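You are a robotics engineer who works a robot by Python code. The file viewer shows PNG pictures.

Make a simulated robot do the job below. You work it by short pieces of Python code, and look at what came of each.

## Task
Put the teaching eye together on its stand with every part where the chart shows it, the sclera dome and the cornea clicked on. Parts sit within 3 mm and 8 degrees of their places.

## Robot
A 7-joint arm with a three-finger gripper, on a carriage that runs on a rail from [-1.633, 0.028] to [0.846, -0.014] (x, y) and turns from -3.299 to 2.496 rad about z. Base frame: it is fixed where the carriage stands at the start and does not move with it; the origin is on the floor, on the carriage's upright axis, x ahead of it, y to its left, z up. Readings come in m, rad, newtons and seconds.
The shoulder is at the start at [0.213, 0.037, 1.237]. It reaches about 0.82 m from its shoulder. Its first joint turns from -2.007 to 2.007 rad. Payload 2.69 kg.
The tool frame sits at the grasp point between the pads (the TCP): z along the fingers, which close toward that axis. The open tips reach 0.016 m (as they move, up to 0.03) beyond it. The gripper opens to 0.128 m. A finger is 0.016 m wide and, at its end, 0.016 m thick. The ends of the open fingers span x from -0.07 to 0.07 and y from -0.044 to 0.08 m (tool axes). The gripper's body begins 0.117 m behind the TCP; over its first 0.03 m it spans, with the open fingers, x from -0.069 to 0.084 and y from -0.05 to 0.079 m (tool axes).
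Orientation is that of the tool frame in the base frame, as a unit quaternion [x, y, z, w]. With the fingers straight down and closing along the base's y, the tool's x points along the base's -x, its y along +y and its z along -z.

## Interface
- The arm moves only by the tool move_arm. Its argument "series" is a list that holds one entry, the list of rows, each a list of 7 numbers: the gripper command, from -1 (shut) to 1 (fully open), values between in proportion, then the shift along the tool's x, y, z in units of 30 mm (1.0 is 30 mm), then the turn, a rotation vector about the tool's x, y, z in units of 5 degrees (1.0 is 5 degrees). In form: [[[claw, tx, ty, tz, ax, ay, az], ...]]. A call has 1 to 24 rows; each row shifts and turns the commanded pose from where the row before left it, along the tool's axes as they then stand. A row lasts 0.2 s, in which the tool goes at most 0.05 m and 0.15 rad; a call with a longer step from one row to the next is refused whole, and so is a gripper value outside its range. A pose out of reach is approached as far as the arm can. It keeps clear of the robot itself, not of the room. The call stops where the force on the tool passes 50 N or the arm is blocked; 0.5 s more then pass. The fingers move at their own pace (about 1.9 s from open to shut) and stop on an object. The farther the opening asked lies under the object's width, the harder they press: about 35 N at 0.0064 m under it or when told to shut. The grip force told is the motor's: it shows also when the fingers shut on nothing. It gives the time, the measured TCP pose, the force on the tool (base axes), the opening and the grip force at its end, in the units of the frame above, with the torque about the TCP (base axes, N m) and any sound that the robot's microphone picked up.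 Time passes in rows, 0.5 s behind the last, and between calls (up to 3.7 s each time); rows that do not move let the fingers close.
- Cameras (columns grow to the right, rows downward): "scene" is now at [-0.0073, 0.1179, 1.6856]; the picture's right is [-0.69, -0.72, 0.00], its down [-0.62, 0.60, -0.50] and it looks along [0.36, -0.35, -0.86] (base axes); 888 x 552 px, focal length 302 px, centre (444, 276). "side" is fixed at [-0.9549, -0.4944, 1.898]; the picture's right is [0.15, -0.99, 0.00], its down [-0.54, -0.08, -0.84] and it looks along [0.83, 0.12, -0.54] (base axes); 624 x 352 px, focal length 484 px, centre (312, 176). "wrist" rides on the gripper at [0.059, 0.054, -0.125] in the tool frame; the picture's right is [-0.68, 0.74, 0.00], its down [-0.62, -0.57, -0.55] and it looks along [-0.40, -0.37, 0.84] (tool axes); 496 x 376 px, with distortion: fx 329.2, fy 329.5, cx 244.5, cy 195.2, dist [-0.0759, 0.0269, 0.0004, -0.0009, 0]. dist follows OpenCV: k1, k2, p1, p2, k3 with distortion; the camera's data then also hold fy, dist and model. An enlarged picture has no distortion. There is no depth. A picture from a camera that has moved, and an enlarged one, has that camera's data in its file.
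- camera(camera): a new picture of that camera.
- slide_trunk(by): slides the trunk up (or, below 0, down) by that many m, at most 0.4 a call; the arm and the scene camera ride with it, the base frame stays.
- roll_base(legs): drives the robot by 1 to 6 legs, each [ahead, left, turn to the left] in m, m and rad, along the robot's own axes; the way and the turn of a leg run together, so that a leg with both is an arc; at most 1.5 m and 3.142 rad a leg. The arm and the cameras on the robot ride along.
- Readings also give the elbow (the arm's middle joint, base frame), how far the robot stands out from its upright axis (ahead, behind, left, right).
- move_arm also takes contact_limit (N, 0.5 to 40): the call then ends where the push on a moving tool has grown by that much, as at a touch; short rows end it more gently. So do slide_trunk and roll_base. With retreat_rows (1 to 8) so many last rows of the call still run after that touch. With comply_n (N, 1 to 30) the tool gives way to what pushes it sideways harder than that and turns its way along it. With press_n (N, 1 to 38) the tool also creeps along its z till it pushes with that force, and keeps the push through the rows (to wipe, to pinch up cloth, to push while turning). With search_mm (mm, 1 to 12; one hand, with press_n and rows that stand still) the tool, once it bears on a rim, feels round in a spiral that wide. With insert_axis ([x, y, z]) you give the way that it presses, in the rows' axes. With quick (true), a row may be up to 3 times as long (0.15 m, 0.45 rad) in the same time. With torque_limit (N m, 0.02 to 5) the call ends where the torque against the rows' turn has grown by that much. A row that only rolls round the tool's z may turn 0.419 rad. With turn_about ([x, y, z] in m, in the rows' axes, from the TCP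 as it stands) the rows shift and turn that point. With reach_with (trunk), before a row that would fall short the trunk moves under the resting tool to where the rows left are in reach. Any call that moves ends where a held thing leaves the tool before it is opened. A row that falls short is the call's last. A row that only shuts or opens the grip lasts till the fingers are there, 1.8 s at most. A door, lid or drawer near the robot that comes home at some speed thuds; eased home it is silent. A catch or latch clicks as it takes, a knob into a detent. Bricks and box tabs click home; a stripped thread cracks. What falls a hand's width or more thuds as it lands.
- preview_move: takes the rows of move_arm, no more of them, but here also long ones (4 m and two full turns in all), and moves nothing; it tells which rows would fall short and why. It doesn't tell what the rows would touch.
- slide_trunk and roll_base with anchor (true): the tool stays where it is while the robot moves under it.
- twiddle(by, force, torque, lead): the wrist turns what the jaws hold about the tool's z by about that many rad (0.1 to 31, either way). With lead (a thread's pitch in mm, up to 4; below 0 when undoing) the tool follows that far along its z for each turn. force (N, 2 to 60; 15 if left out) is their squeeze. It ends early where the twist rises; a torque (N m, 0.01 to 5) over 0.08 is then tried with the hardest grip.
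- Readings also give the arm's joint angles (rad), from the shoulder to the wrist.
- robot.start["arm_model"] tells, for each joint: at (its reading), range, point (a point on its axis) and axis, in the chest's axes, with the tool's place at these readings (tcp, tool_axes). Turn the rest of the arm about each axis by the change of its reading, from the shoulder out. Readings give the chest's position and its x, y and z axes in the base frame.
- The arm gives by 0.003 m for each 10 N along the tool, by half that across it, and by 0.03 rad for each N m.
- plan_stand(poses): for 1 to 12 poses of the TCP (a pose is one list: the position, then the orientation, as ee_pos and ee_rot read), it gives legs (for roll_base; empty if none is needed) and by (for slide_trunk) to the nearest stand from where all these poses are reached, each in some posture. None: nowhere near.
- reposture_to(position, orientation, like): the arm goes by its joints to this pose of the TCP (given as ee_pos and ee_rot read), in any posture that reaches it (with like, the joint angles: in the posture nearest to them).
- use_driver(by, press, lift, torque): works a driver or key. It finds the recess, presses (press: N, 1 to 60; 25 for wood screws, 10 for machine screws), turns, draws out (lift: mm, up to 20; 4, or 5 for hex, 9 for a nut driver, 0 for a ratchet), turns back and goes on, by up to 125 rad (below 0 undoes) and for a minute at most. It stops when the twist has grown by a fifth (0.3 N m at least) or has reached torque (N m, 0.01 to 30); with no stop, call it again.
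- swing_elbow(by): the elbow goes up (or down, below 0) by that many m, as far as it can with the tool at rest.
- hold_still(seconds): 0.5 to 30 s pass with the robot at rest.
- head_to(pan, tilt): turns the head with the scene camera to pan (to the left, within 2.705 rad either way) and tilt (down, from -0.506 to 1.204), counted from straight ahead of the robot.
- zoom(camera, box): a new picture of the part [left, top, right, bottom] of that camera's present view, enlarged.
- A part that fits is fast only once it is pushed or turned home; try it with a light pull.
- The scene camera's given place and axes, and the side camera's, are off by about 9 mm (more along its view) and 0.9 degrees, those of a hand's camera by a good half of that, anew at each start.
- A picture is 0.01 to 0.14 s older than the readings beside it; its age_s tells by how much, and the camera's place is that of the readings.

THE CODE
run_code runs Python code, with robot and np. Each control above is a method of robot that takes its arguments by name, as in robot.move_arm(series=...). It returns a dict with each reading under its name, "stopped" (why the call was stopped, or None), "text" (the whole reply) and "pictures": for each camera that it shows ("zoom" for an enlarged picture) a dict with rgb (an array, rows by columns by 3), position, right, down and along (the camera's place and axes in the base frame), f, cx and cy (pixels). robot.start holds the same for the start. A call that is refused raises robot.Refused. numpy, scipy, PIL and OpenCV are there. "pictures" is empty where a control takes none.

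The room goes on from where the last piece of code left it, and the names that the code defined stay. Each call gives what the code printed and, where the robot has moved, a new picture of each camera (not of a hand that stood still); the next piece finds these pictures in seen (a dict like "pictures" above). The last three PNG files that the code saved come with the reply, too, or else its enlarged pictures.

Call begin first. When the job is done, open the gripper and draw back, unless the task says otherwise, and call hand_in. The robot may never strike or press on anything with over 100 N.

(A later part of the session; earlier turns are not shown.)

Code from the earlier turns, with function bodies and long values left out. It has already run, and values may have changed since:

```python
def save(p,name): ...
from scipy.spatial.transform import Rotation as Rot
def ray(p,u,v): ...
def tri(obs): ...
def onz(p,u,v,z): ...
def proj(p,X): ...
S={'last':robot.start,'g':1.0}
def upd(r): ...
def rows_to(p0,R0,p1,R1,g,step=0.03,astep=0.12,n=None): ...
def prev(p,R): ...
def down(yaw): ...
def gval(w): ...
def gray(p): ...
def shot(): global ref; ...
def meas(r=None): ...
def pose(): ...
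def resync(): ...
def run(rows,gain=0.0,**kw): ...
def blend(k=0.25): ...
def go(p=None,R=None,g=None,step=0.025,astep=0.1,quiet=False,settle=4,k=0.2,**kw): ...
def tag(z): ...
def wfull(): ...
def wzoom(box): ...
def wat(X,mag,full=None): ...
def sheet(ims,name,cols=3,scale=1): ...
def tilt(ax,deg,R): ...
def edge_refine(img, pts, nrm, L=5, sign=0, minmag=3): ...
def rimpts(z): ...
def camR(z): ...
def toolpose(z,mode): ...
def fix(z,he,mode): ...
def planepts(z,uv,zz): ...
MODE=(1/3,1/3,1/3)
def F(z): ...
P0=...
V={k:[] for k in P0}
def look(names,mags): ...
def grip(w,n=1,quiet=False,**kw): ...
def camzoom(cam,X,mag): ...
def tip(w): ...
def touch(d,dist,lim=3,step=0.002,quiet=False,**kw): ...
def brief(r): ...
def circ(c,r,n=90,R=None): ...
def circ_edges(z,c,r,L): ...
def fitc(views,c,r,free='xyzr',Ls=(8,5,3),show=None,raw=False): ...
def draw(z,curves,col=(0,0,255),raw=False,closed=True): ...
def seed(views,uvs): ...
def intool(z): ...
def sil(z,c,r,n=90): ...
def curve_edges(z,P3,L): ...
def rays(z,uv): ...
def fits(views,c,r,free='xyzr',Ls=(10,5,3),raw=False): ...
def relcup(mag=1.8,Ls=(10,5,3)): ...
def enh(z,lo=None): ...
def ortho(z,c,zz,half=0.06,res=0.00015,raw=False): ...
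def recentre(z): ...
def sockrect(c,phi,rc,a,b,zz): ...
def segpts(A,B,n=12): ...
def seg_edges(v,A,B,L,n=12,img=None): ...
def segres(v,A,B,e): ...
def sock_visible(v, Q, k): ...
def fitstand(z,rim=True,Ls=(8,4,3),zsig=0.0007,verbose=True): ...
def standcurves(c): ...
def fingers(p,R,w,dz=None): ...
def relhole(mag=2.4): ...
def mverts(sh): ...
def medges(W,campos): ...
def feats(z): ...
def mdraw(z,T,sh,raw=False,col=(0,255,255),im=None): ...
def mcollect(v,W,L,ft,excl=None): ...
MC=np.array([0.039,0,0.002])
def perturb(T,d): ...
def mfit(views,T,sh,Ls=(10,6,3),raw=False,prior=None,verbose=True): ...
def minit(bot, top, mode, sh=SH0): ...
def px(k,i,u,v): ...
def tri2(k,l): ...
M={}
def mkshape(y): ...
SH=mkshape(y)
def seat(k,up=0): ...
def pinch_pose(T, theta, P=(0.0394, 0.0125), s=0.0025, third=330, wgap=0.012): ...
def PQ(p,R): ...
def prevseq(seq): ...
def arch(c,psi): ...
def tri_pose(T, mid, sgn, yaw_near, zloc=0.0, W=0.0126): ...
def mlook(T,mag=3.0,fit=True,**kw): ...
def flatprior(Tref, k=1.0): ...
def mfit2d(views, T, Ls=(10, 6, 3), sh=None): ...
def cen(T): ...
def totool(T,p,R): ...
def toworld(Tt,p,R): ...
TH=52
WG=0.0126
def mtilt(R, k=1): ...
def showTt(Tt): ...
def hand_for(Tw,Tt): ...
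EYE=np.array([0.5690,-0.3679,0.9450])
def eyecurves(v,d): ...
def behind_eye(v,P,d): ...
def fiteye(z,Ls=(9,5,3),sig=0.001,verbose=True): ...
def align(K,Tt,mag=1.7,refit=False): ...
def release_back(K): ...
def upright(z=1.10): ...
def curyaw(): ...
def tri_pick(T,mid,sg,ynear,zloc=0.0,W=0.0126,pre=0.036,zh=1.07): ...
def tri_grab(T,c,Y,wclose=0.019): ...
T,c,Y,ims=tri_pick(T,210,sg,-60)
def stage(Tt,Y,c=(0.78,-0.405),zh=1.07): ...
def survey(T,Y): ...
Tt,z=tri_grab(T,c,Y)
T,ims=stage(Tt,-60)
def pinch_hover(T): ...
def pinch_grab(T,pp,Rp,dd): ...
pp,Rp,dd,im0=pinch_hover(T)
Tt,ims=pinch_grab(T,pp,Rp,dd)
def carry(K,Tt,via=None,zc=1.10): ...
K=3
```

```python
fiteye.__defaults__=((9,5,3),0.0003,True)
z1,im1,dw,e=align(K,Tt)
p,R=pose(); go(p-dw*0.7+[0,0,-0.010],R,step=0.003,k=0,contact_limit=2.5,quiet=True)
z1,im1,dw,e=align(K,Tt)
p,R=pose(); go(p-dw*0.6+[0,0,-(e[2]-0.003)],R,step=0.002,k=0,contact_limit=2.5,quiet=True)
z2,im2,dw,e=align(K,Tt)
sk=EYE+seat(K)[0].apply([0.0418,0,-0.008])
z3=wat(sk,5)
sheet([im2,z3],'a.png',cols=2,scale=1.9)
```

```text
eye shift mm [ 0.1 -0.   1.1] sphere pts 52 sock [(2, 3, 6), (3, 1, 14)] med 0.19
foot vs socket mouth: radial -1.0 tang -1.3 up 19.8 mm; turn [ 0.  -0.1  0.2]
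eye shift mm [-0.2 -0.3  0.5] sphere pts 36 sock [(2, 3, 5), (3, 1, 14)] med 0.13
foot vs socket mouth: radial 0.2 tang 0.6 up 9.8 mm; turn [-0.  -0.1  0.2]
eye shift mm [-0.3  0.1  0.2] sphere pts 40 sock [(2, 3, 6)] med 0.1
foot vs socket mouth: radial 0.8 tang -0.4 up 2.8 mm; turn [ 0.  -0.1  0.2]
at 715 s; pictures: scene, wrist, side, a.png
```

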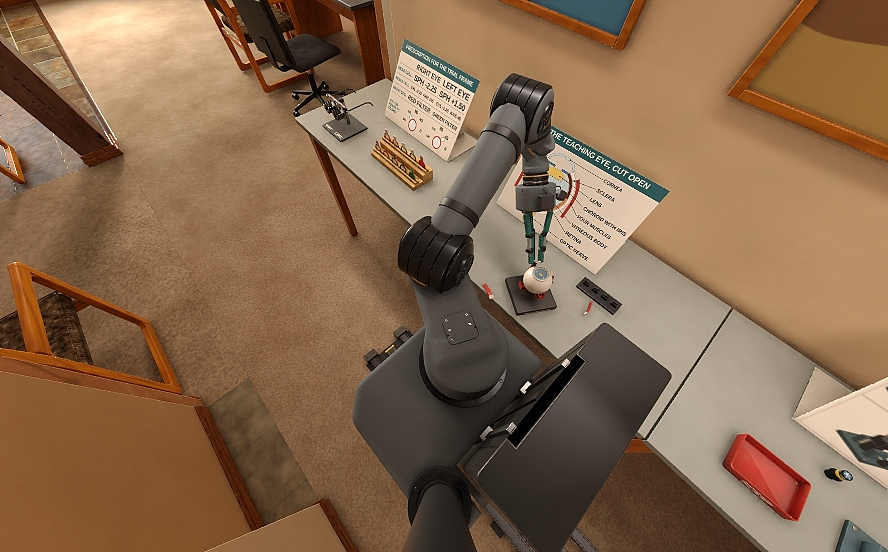

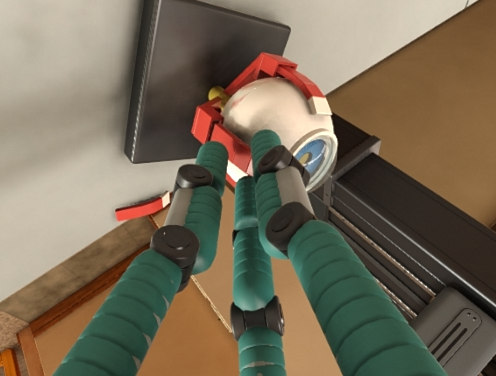

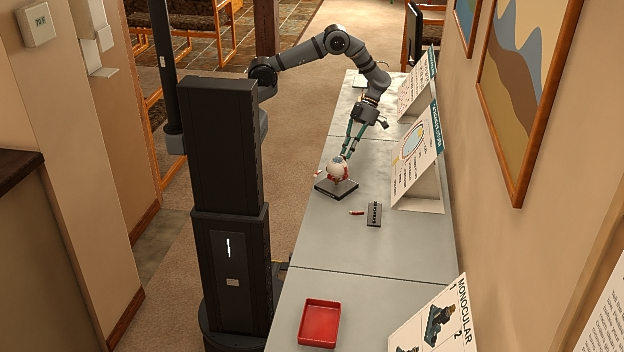

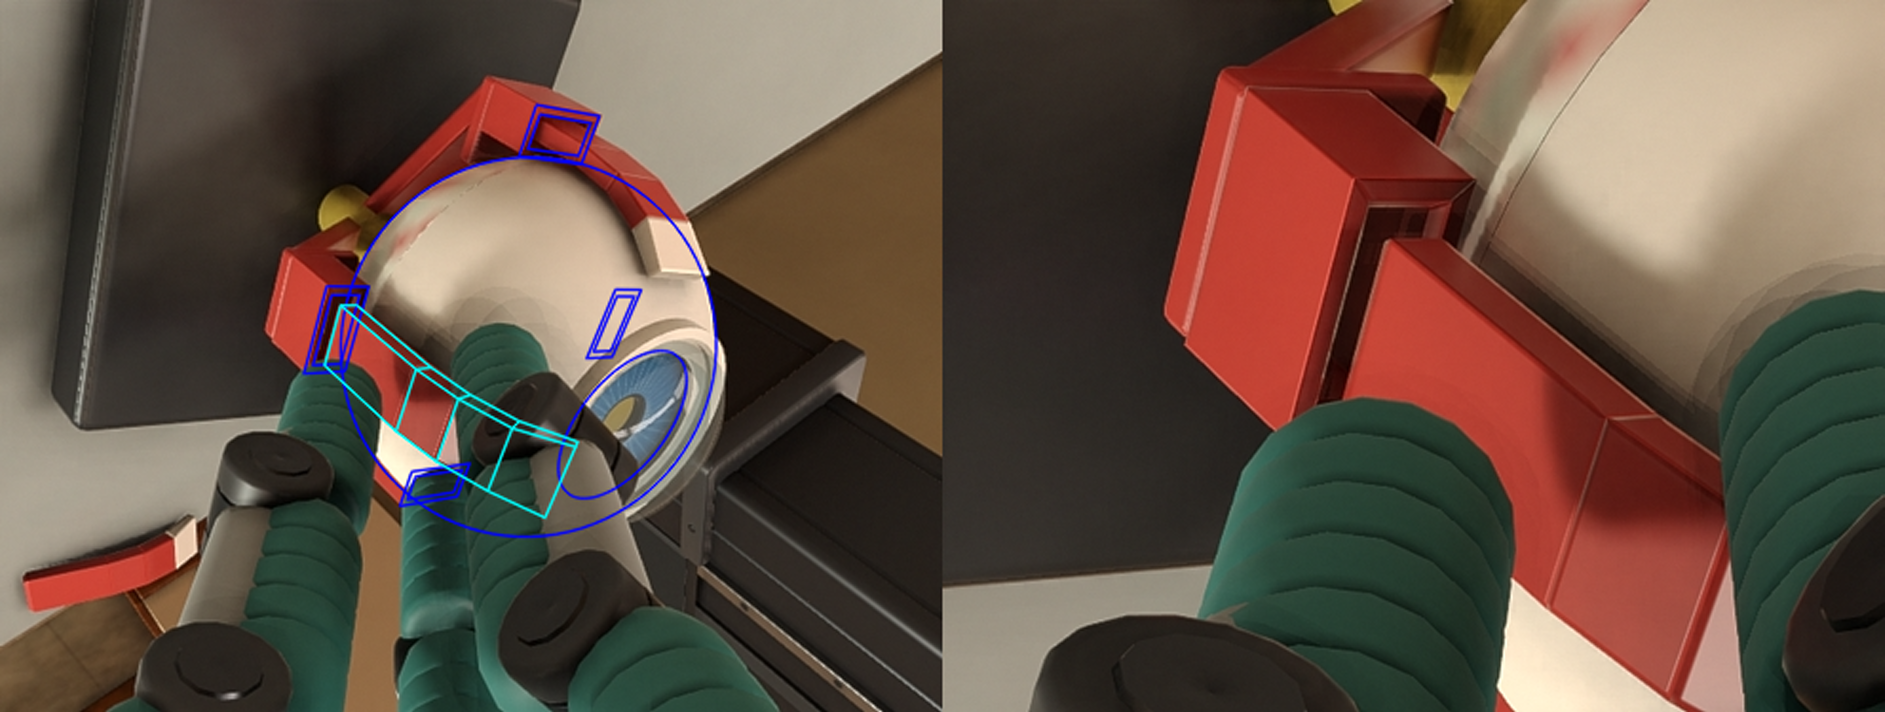

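```python
p,R=pose(); go(p-dw*0.4,R,step=0.001,k=0,quiet=True)
r=touch([0,0,-1],0.014,2.5,0.0006)
z2,im2,dw,e=align(K,Tt)
z3=wat(sk,5)
sheet([im2,z3],'a.png',cols=2,scale=1.9)
```

```text
pos [ 0.6213 -0.4012  0.976 ] F [0.1, 0.5, -0.2] T [0.02, 0.0, 0.02] open 0.0172 gf 13.4
eye shift mm [-0.2  0.1  0.2] sphere pts 40 sock [(2, 3, 6)] med 0.08
foot vs socket mouth: radial -0.4 tang 0.1 up -11.2 mm; turn [ 0.  -0.1  0.2]
at 721 s; pictures: scene, wrist, side, a.png
```

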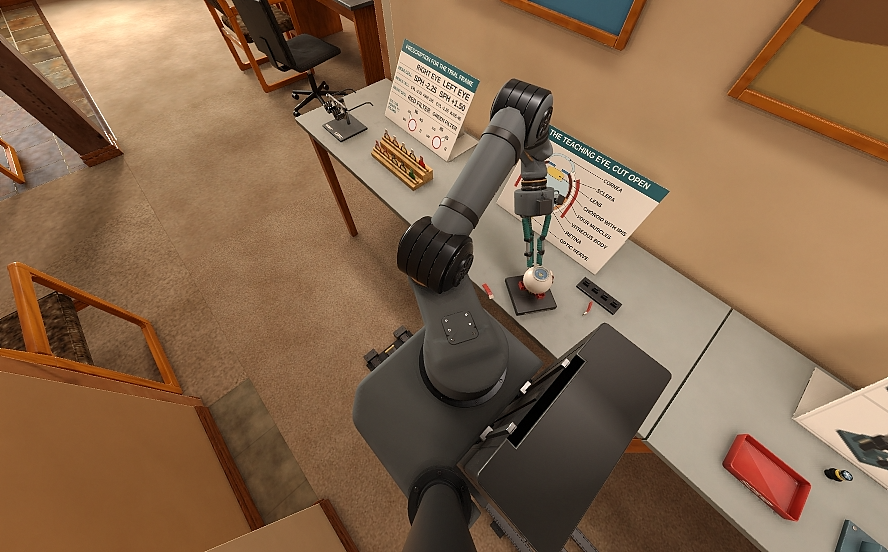

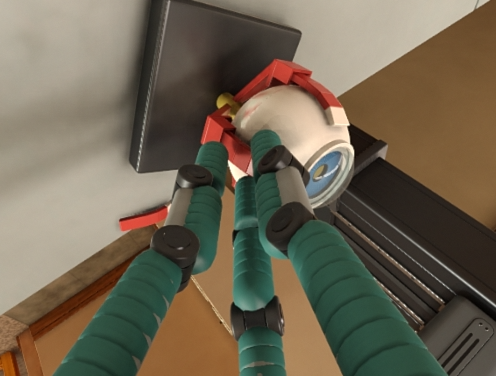

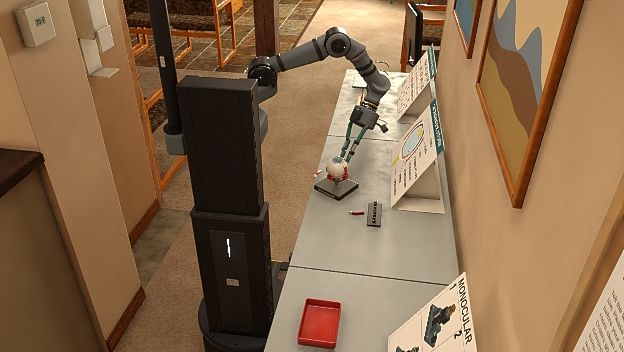

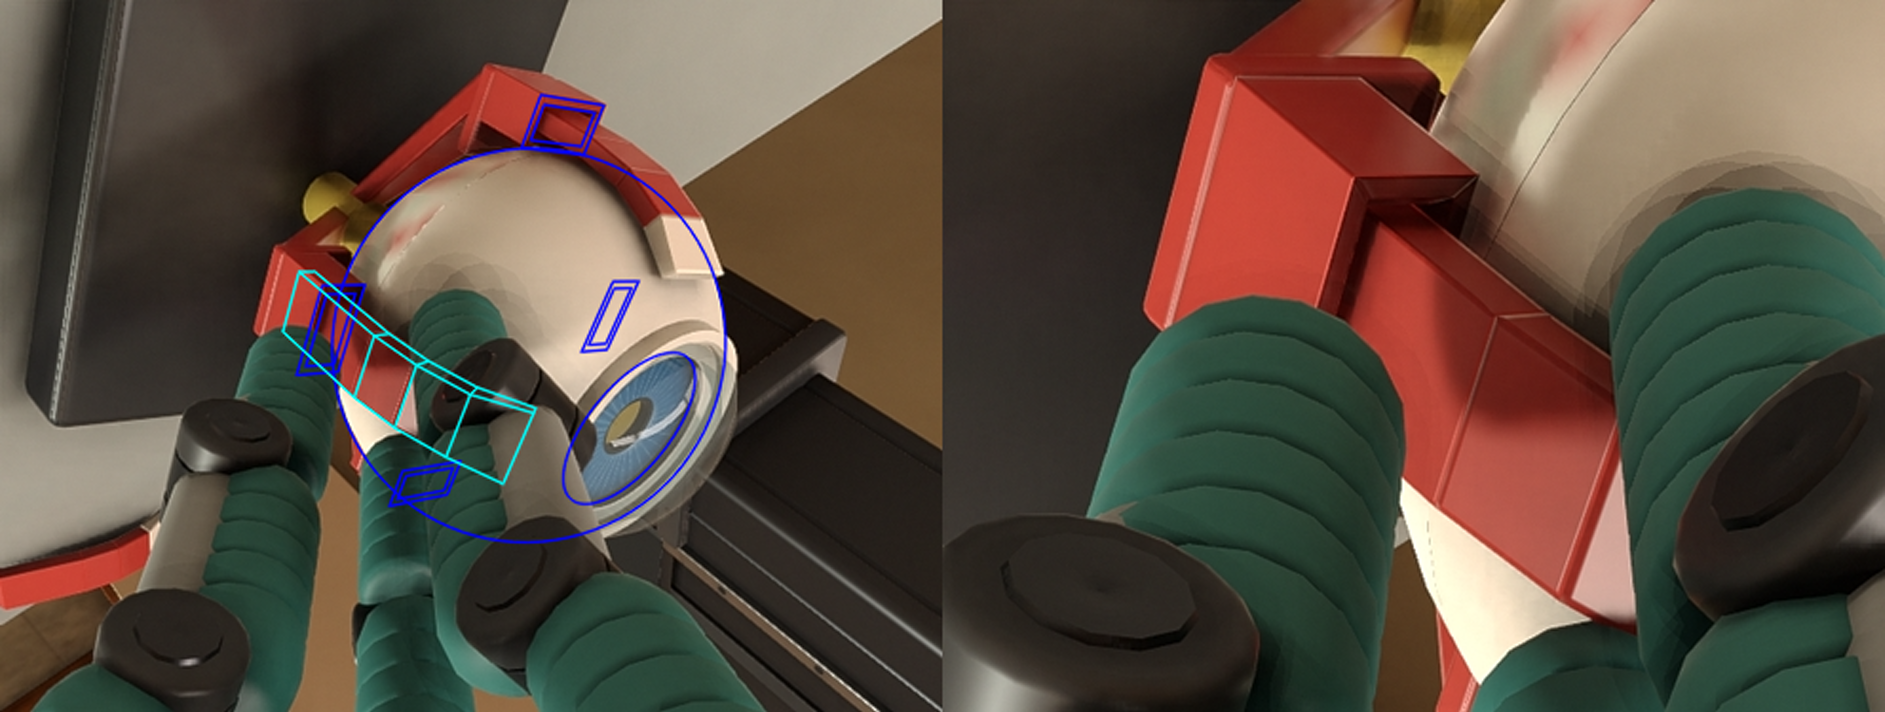

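```python
za,zb,T0=release_back(K)
T2=seat(2); T2=(T2[0],T2[1]+T0[1]-EYE)
sheet([za,mdraw(zb,T2,SH,im=mdraw(zb,T0,SH))],'a.png',cols=2,scale=1.8)
```

```text
pos [ 0.6212 -0.4011  0.9762] F [2.1, -1.6, 0.6] T [-0.04, -0.02, -0.01] open 0.0223 gf 0.2 | mean force: [1.45, -1.16, 0.53]
eye shift mm [0.4 0.5 0. ] sphere pts 49 sock [(2, 3, 6)] med 0.07
at 730 s; pictures: scene, wrist, side, a.png
```

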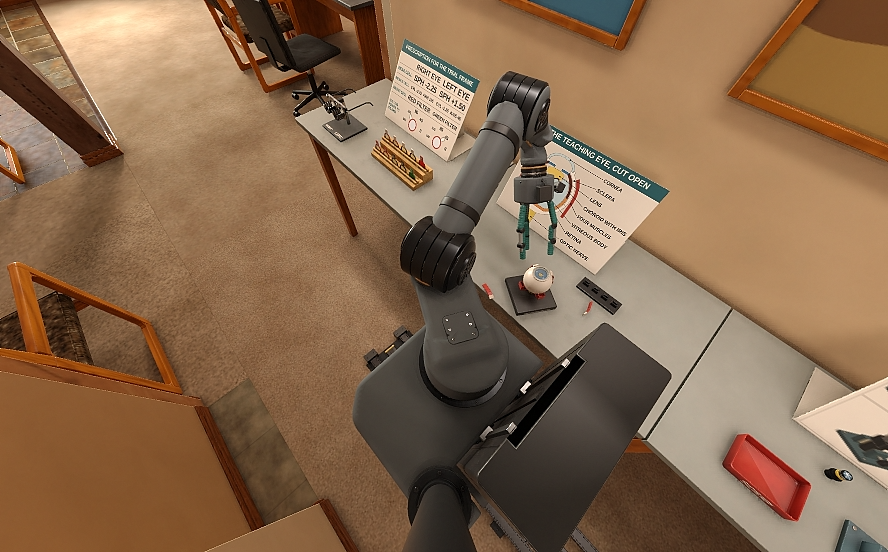

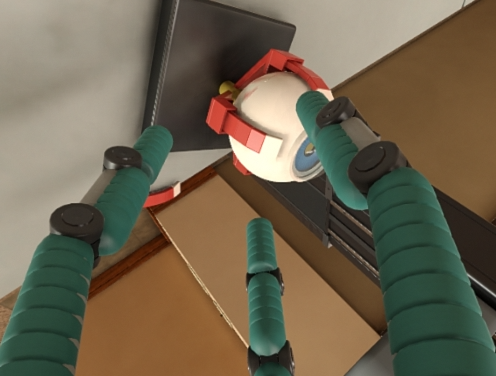

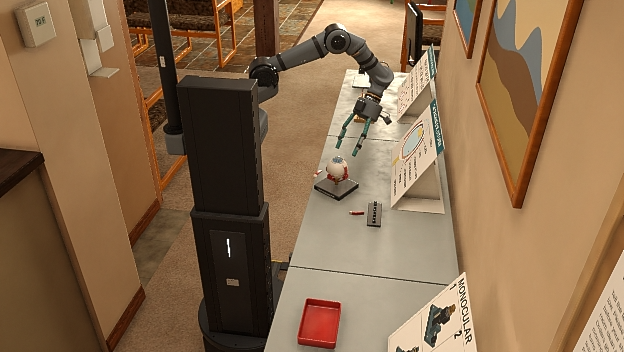

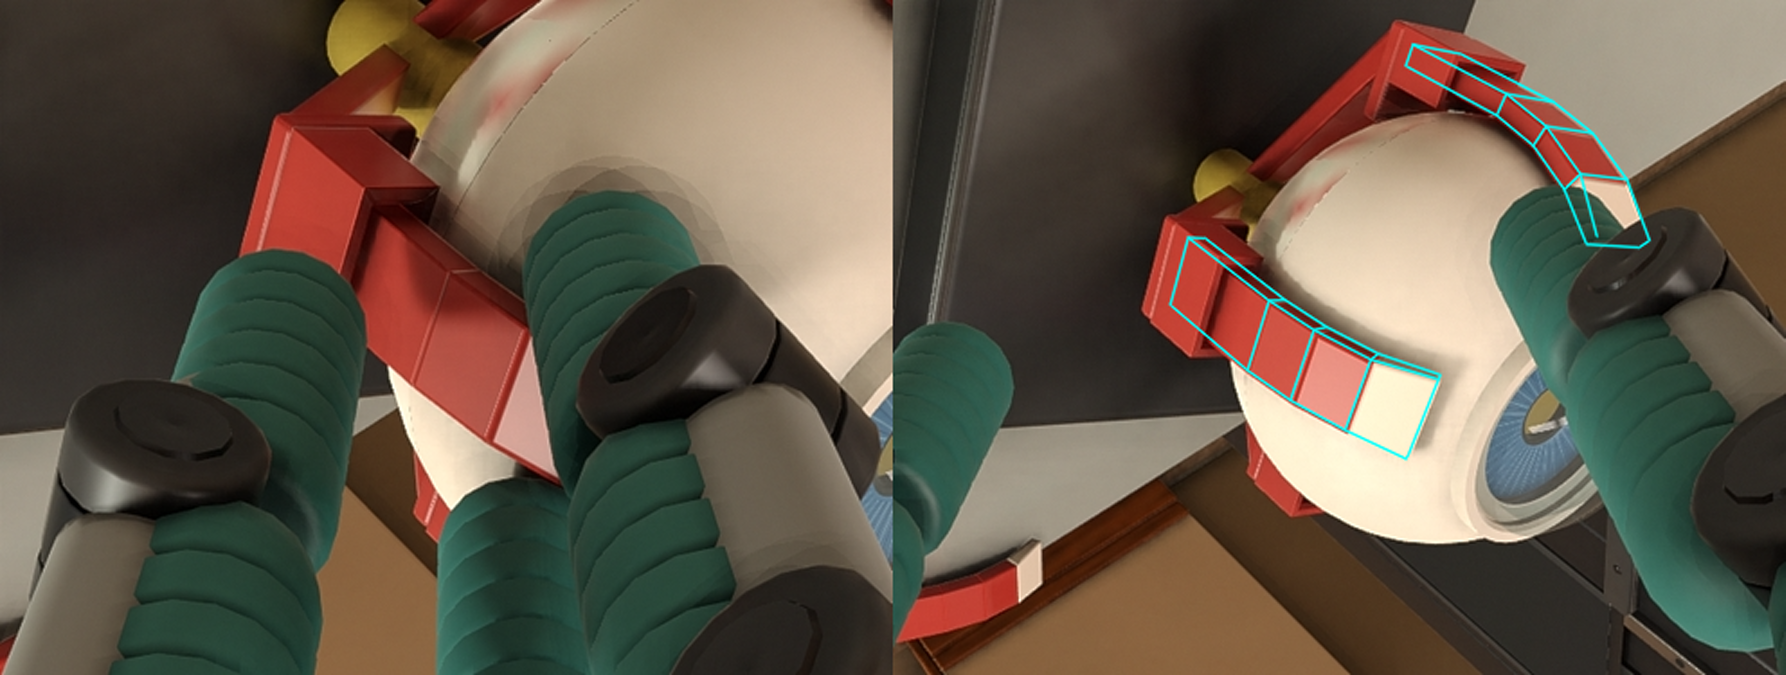

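```python
upright()
go([0.66,-0.33,1.10],down(-150),quiet=True)
P0['m1']=[0.663,-0.283,0.855]; V['m1']=[]
for yaw in (-150,-60):
    t=prev([0.668,-0.283,0.99],down(yaw)); print(t)
    go([0.668,-0.283,0.99],down(yaw),quiet=True)
    look(['m1'],[4])
sheet(V['m1'],'a.png',cols=2,scale=1.5)
```

```text
every row is in reach
every row is in reach
at 745 s; pictures: scene, wrist, side, a.png
```

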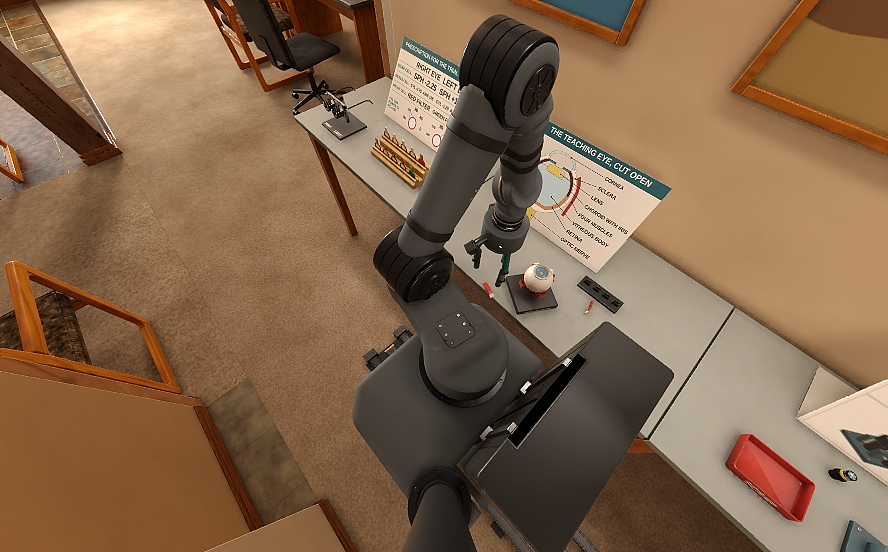

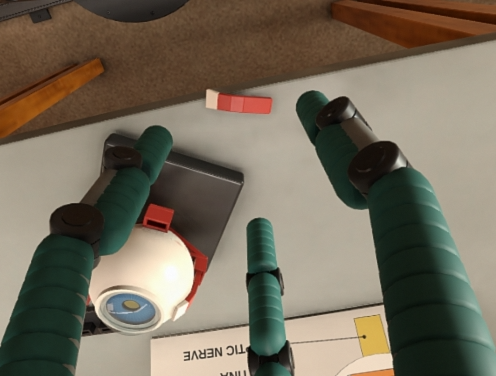

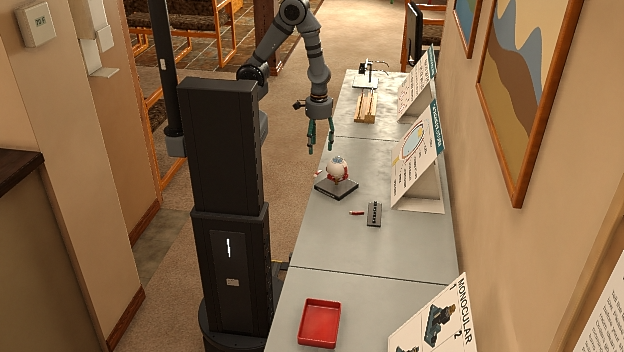

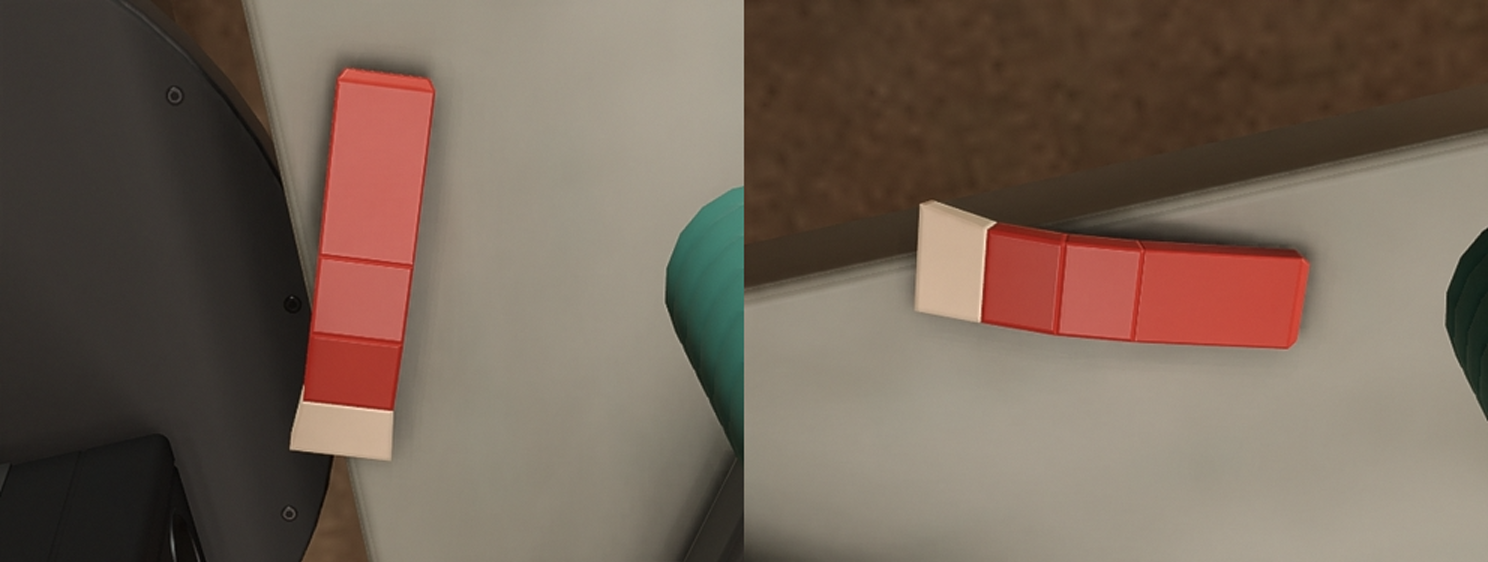

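```python
b1=seed(V['m1'],[(387/1.5,77/1.5),((1303-744)/1.5,303/1.5)]); t1=seed(V['m1'],[(341/1.5,455/1.5),((918-744)/1.5,258/1.5)]); print(b1,t1)
def flatT(c,heading):
    T0=M['m3']; ez=T0[0].apply([0,0,1]); h0=np.degrees(np.arctan2(ez[1],ez[0]))
    R=Rot.from_euler('z',heading-h0,degrees=True)*T0[0]; return (R,np.r_[c[:2],0.8541]-R.apply(MC))
dv=t1[0]-b1[0]; T=mfit2d(V['m1'],flatT((t1[0]+b1[0])/2,np.degrees(np.arctan2(dv[1],dv[0])))); mfit(V['m1'],T,SH,Ls=(4,3))
sg=-1 if T[0].apply([0,1,0])[1]>0 else 1
print(prevseq([([0.7,-0.35,1.07],down(-150),4),([0.78,-0.405,1.07],down(-240),4),([0.78,-0.405,0.88],down(-240),4)]))
c,Y=tri_pose(T,210,sg,-70); print(c,Y)
grip(0.044,2,quiet=True)
go([*c,0.98],down(Y),quiet=True)
go([*c,0.905],down(Y),step=0.01)
z1=mlook(T,2.6); T1=mfit2d([z1],T,Ls=(6,3)); c2,Y2=tri_pose(T1,210,sg,Y); tp=toolpose(z1,MODE)[0]; print('offset',(c2-tp[:2])*1000,Y2)
sheet([mdraw(v,T,SH) for v in V['m1']]+[mdraw(z1,T1,SH,im=draw(z1,fingers(np.r_[c2,0.881],down(Y2),0.044)))],'a.png',cols=3,scale=1.3)
```

```text
(array([ 0.6894, -0.2925,  0.8536]), [0.0002, 0.0002]) (array([ 0.6389, -0.2745,  0.853 ]), [0.0002, 0.0002])
muscle [ 0.6643 -0.2836  0.8541] heading 160.0 n 261 med 0.24
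muscle centre [ 0.6644 -0.2836  0.8543] er [ 0.192 -0.136  0.972] ez [-0.918  0.326  0.227] n 256 med 0.16
every row is in reach
[ 0.6683 -0.28  ] -80.05132944641866
err mm [-1.1 -0.3  0.4] deg [ 0.18 -0.15  0.03] pos [ 0.6672 -0.2803  0.9054] F [-0.3, 0.7, 0.6] T [-0.01, -0.02, 0.02] open 0.0444 gf 0.1 | mean force: [-0.28, -0.15, -0.19]
muscle [ 0.665  -0.2837  0.8541] heading 160.1 n 81 med 0.14
offset [ 1.5682 -0.0437] -79.9428858929407
at 751 s; pictures: scene, wrist, side, a.png
```

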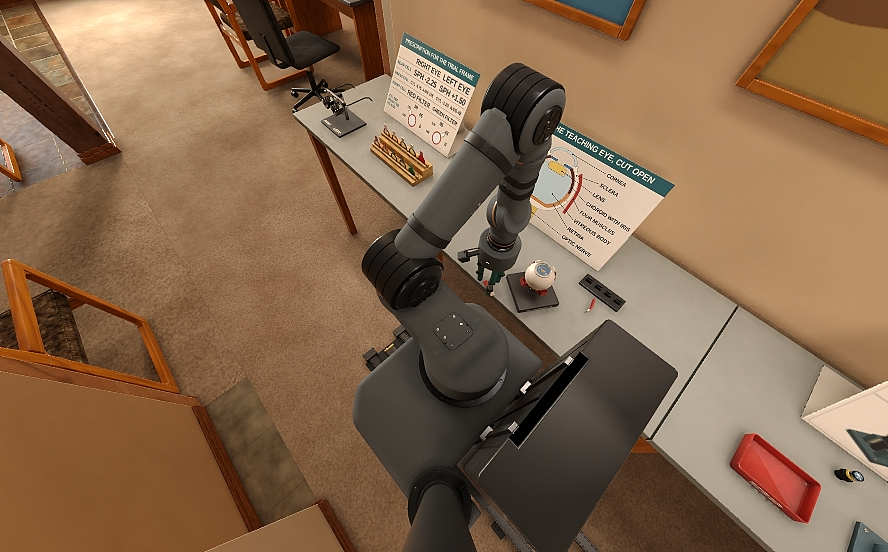

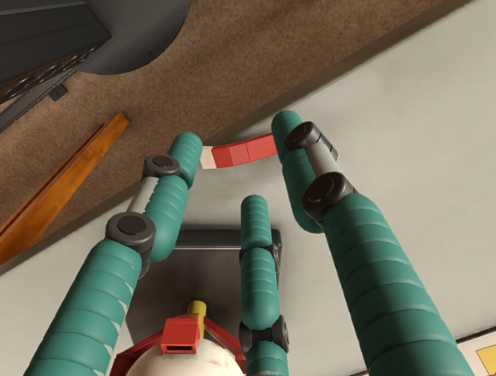

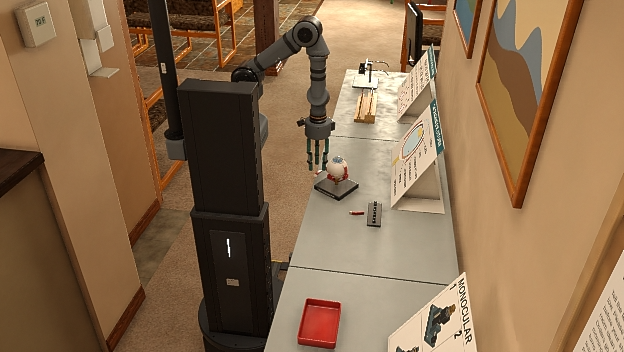

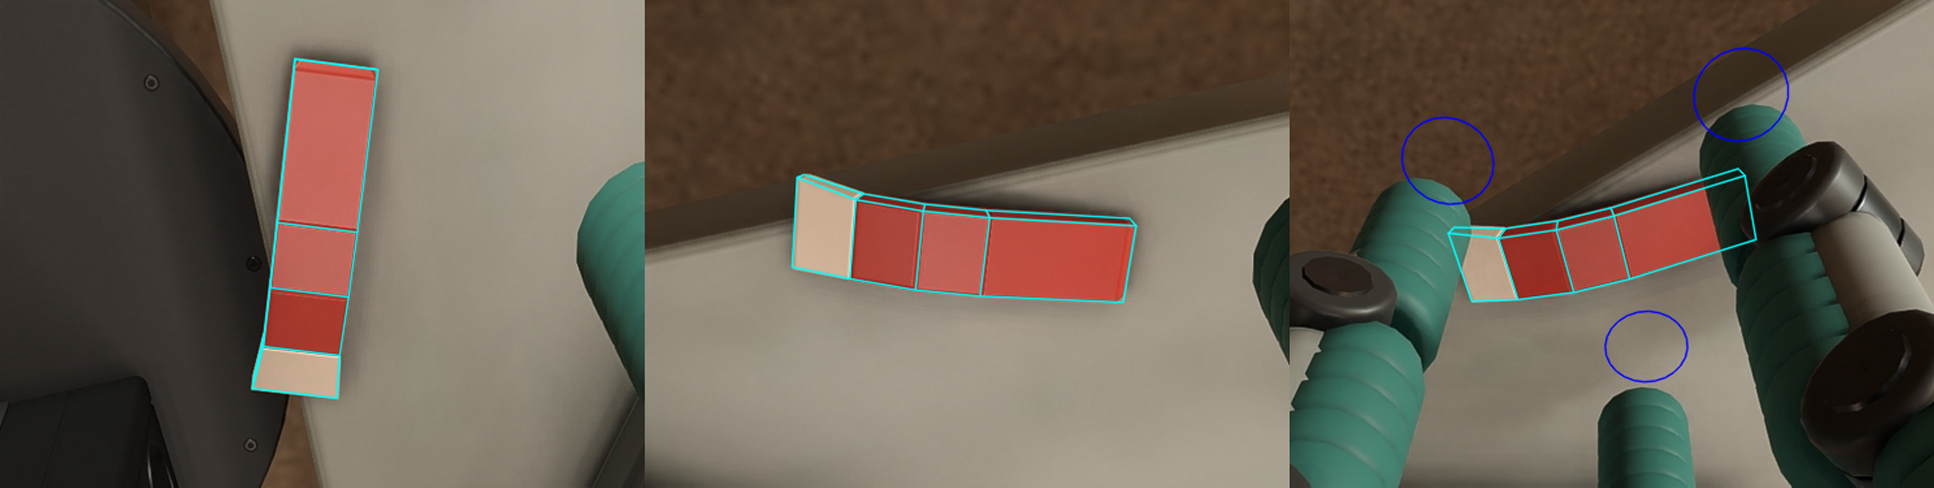

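```python
inw=T[0].apply([0,1,0])[:2]*sg
Tt,z=tri_grab(T,(c+c2)/2+0.001*inw,Y)
Tt=totool(T,np.r_[(c+c2)/2,0.881],down(Y))
sheet([mdraw(intool(z),Tt,SH,raw=True)],'a.png',cols=1,scale=1.5)
```

```text
pos [ 0.6684 -0.2817  0.8796] F [-0.1, 1.0, 0.9] T [0.02, 0.01, -0.02] open 0.0444 gf 0.1 | stopped in row 8: the force on the tool changed by as much as was asked; the commanded pose now lies on the row's line, as far along as the tool got
pos [ 0.669  -0.2808  0.8807] F [-0.5, 0.3, -0.3] T [-0.01, -0.04, 0.02] open 0.0219 gf 14.7 | mean force: [0.02, -0.09, -0.03]
err mm [0.3 0.2 0.3] deg [ 0.09 -0.07  0.03] pos [ 0.6685 -0.2812  0.9007] F [0.7, 0.6, -0.2] T [-0.01, -0.01, 0.02] open 0.0219 gf 14.2 | mean force: [-0.18, -0.05, 0.05]
at 761 s; pictures: scene, wrist, side, a.png
```

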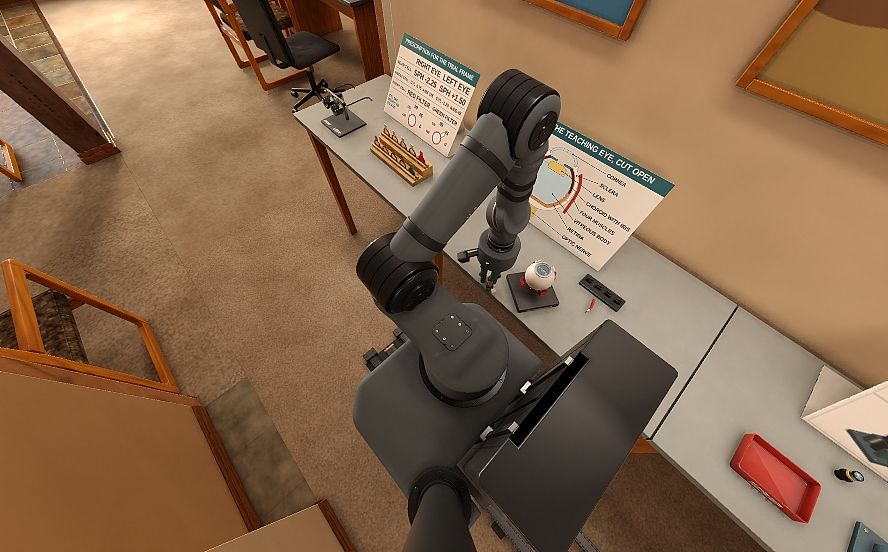

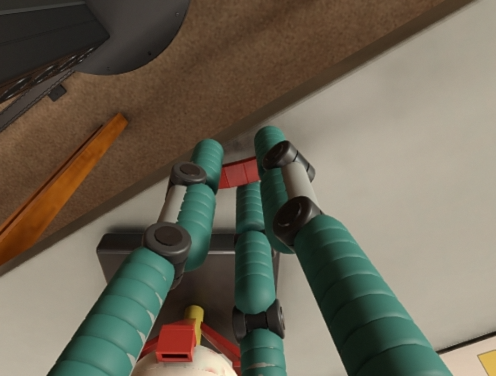

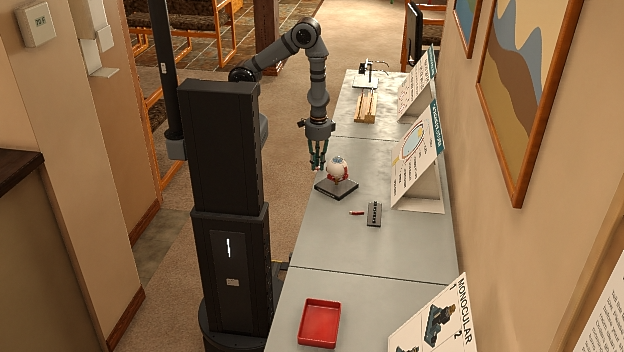

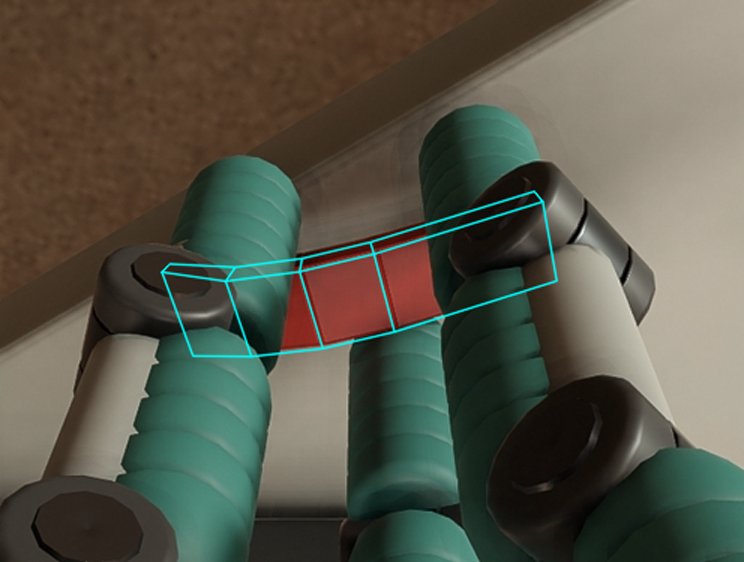

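```python
go([0.70,-0.30,0.94],down(Y),step=0.008,quiet=True)
go([0.76,-0.38,1.0],down(Y),step=0.015,quiet=True)
T,ims=stage(Tt,-240,zh=1.0)
sheet(ims,'a.png',cols=2,scale=1.5)
```

```text
err mm [ 0.9 -1.   1. ] deg [ 0.35 -0.07  0.16] pos [ 0.7809 -0.406   0.891 ] F [-0.2, -0.8, -1.2] T [-0.02, -0.02, 0.03] open 0.0219 gf 14.2 | mean force: [-0.14, 0.04, -0.46]
pos [ 0.7806 -0.4057  0.8807] F [-0.1, 0.0, 0.4] T [0.0, -0.03, 0.0] open 0.0219 gf 14.5 | stopped in row 11: the force on the tool changed by as much as was asked; the commanded pose now lies on the row's line, as far along as the tool got
muscle [ 0.7828 -0.4008  0.8541] heading -0.1 n 126 med 0.07
muscle [ 0.7829 -0.4006  0.8541] heading -0.1 n 230 med 0.1
at 790 s; pictures: scene, wrist, side, a.png
```

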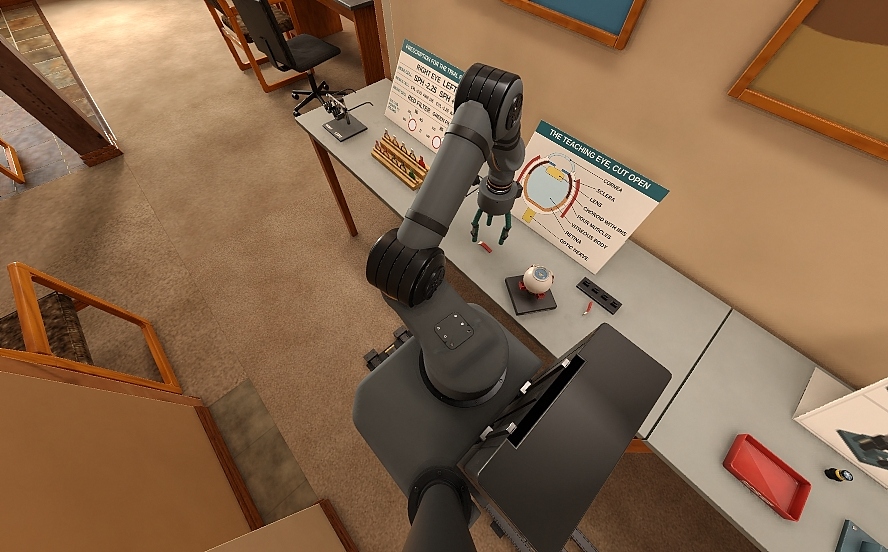

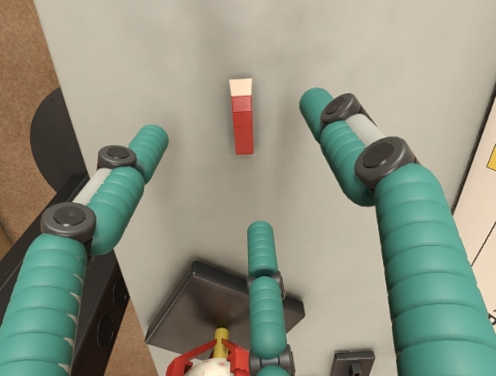

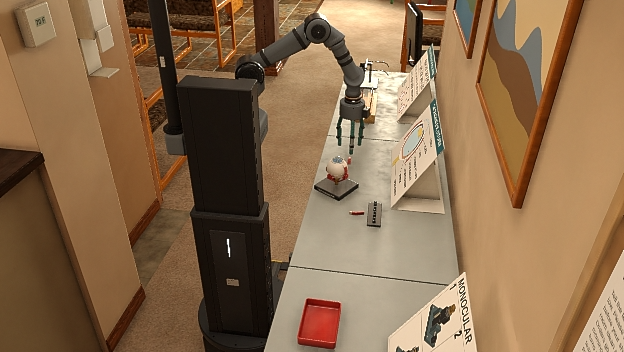

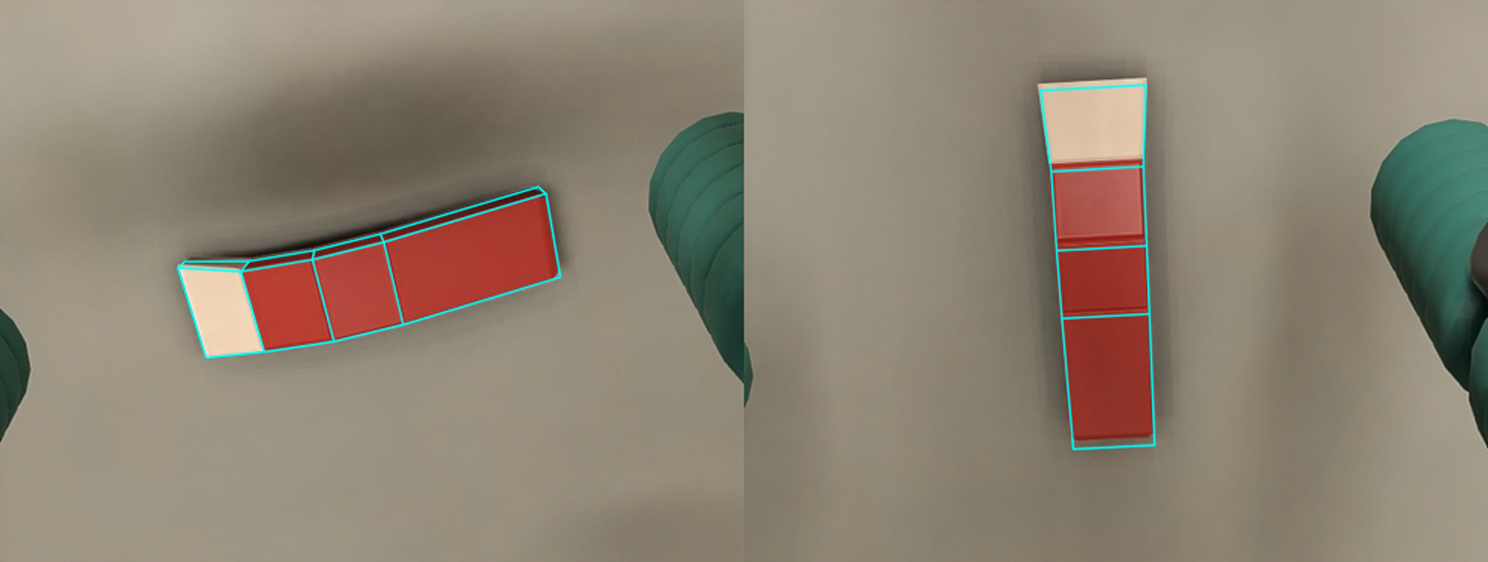

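```python
pp,Rp,dd,im0=pinch_hover(T)
assert np.linalg.norm(dd[:2])<0.0025
Tt,ims=pinch_grab(T,pp,Rp,dd)
sheet([im0]+ims,'a.png',cols=3,scale=1.3)
```

```text
every row is in reach
err mm [ 0.6  0.8 -0.9] deg [ 0.02 -0.14 -0.37] pos [ 0.8039 -0.3999  0.895 ] F [-0.7, -0.9, 0.7] T [-0.01, 0.02, 0.0] open 0.0221 gf 0.1 | mean force: [0.03, 0.33, -0.07]
muscle [ 0.784  -0.3997  0.8541] heading 0.1 n 60 med 0.06
offset [  0.962   0.626 -13.029]
pos [ 0.8034 -0.4012  0.8839] F [-0.3, 0.0, 0.2] T [-0.02, 0.03, 0.0] open 0.0221 gf 0.0 | stopped in row 12: the force on the tool changed by as much as was asked; the commanded pose now lies on the row's line, as far along as the tool got
pos [ 0.8032 -0.3992  0.8831] F [-0.4, -0.4, 0.1] T [0.01, 0.0, -0.01] open 0.018 gf 0.1 | stopped in row 7: the force on the tool changed by as much as was asked; the commanded pose now lies on the row's line, as far along as the tool got
pos [ 0.8033 -0.399   0.8831] F [0.6, 0.5, -0.1] T [-0.01, -0.01, 0.01] open 0.0173 gf 16.8 | mean force: [0.08, -0.1, -0.16]
muscle [ 0.7829 -0.4     0.8541] heading 0.9 n 49 med 0.05
pinch fwd -8.4 lat 0.1 z 26.8; foot fwd 16.2 lat -0.4 z 54.4; theta 52.0 et [-0.011 -1.    -0.008]
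err mm [ 0.3 -0.6 -1. ] deg [-0.1  -0.04  0.29] pos [ 0.8041 -0.4008  0.9021] F [0.5, -0.5, 0.2] T [-0.02, 0.0, 0.02] open 0.0173 gf 17.4 | mean force: [0.21, -0.21, 0.14]
at 813 s; pictures: scene, wrist, side, a.png
```

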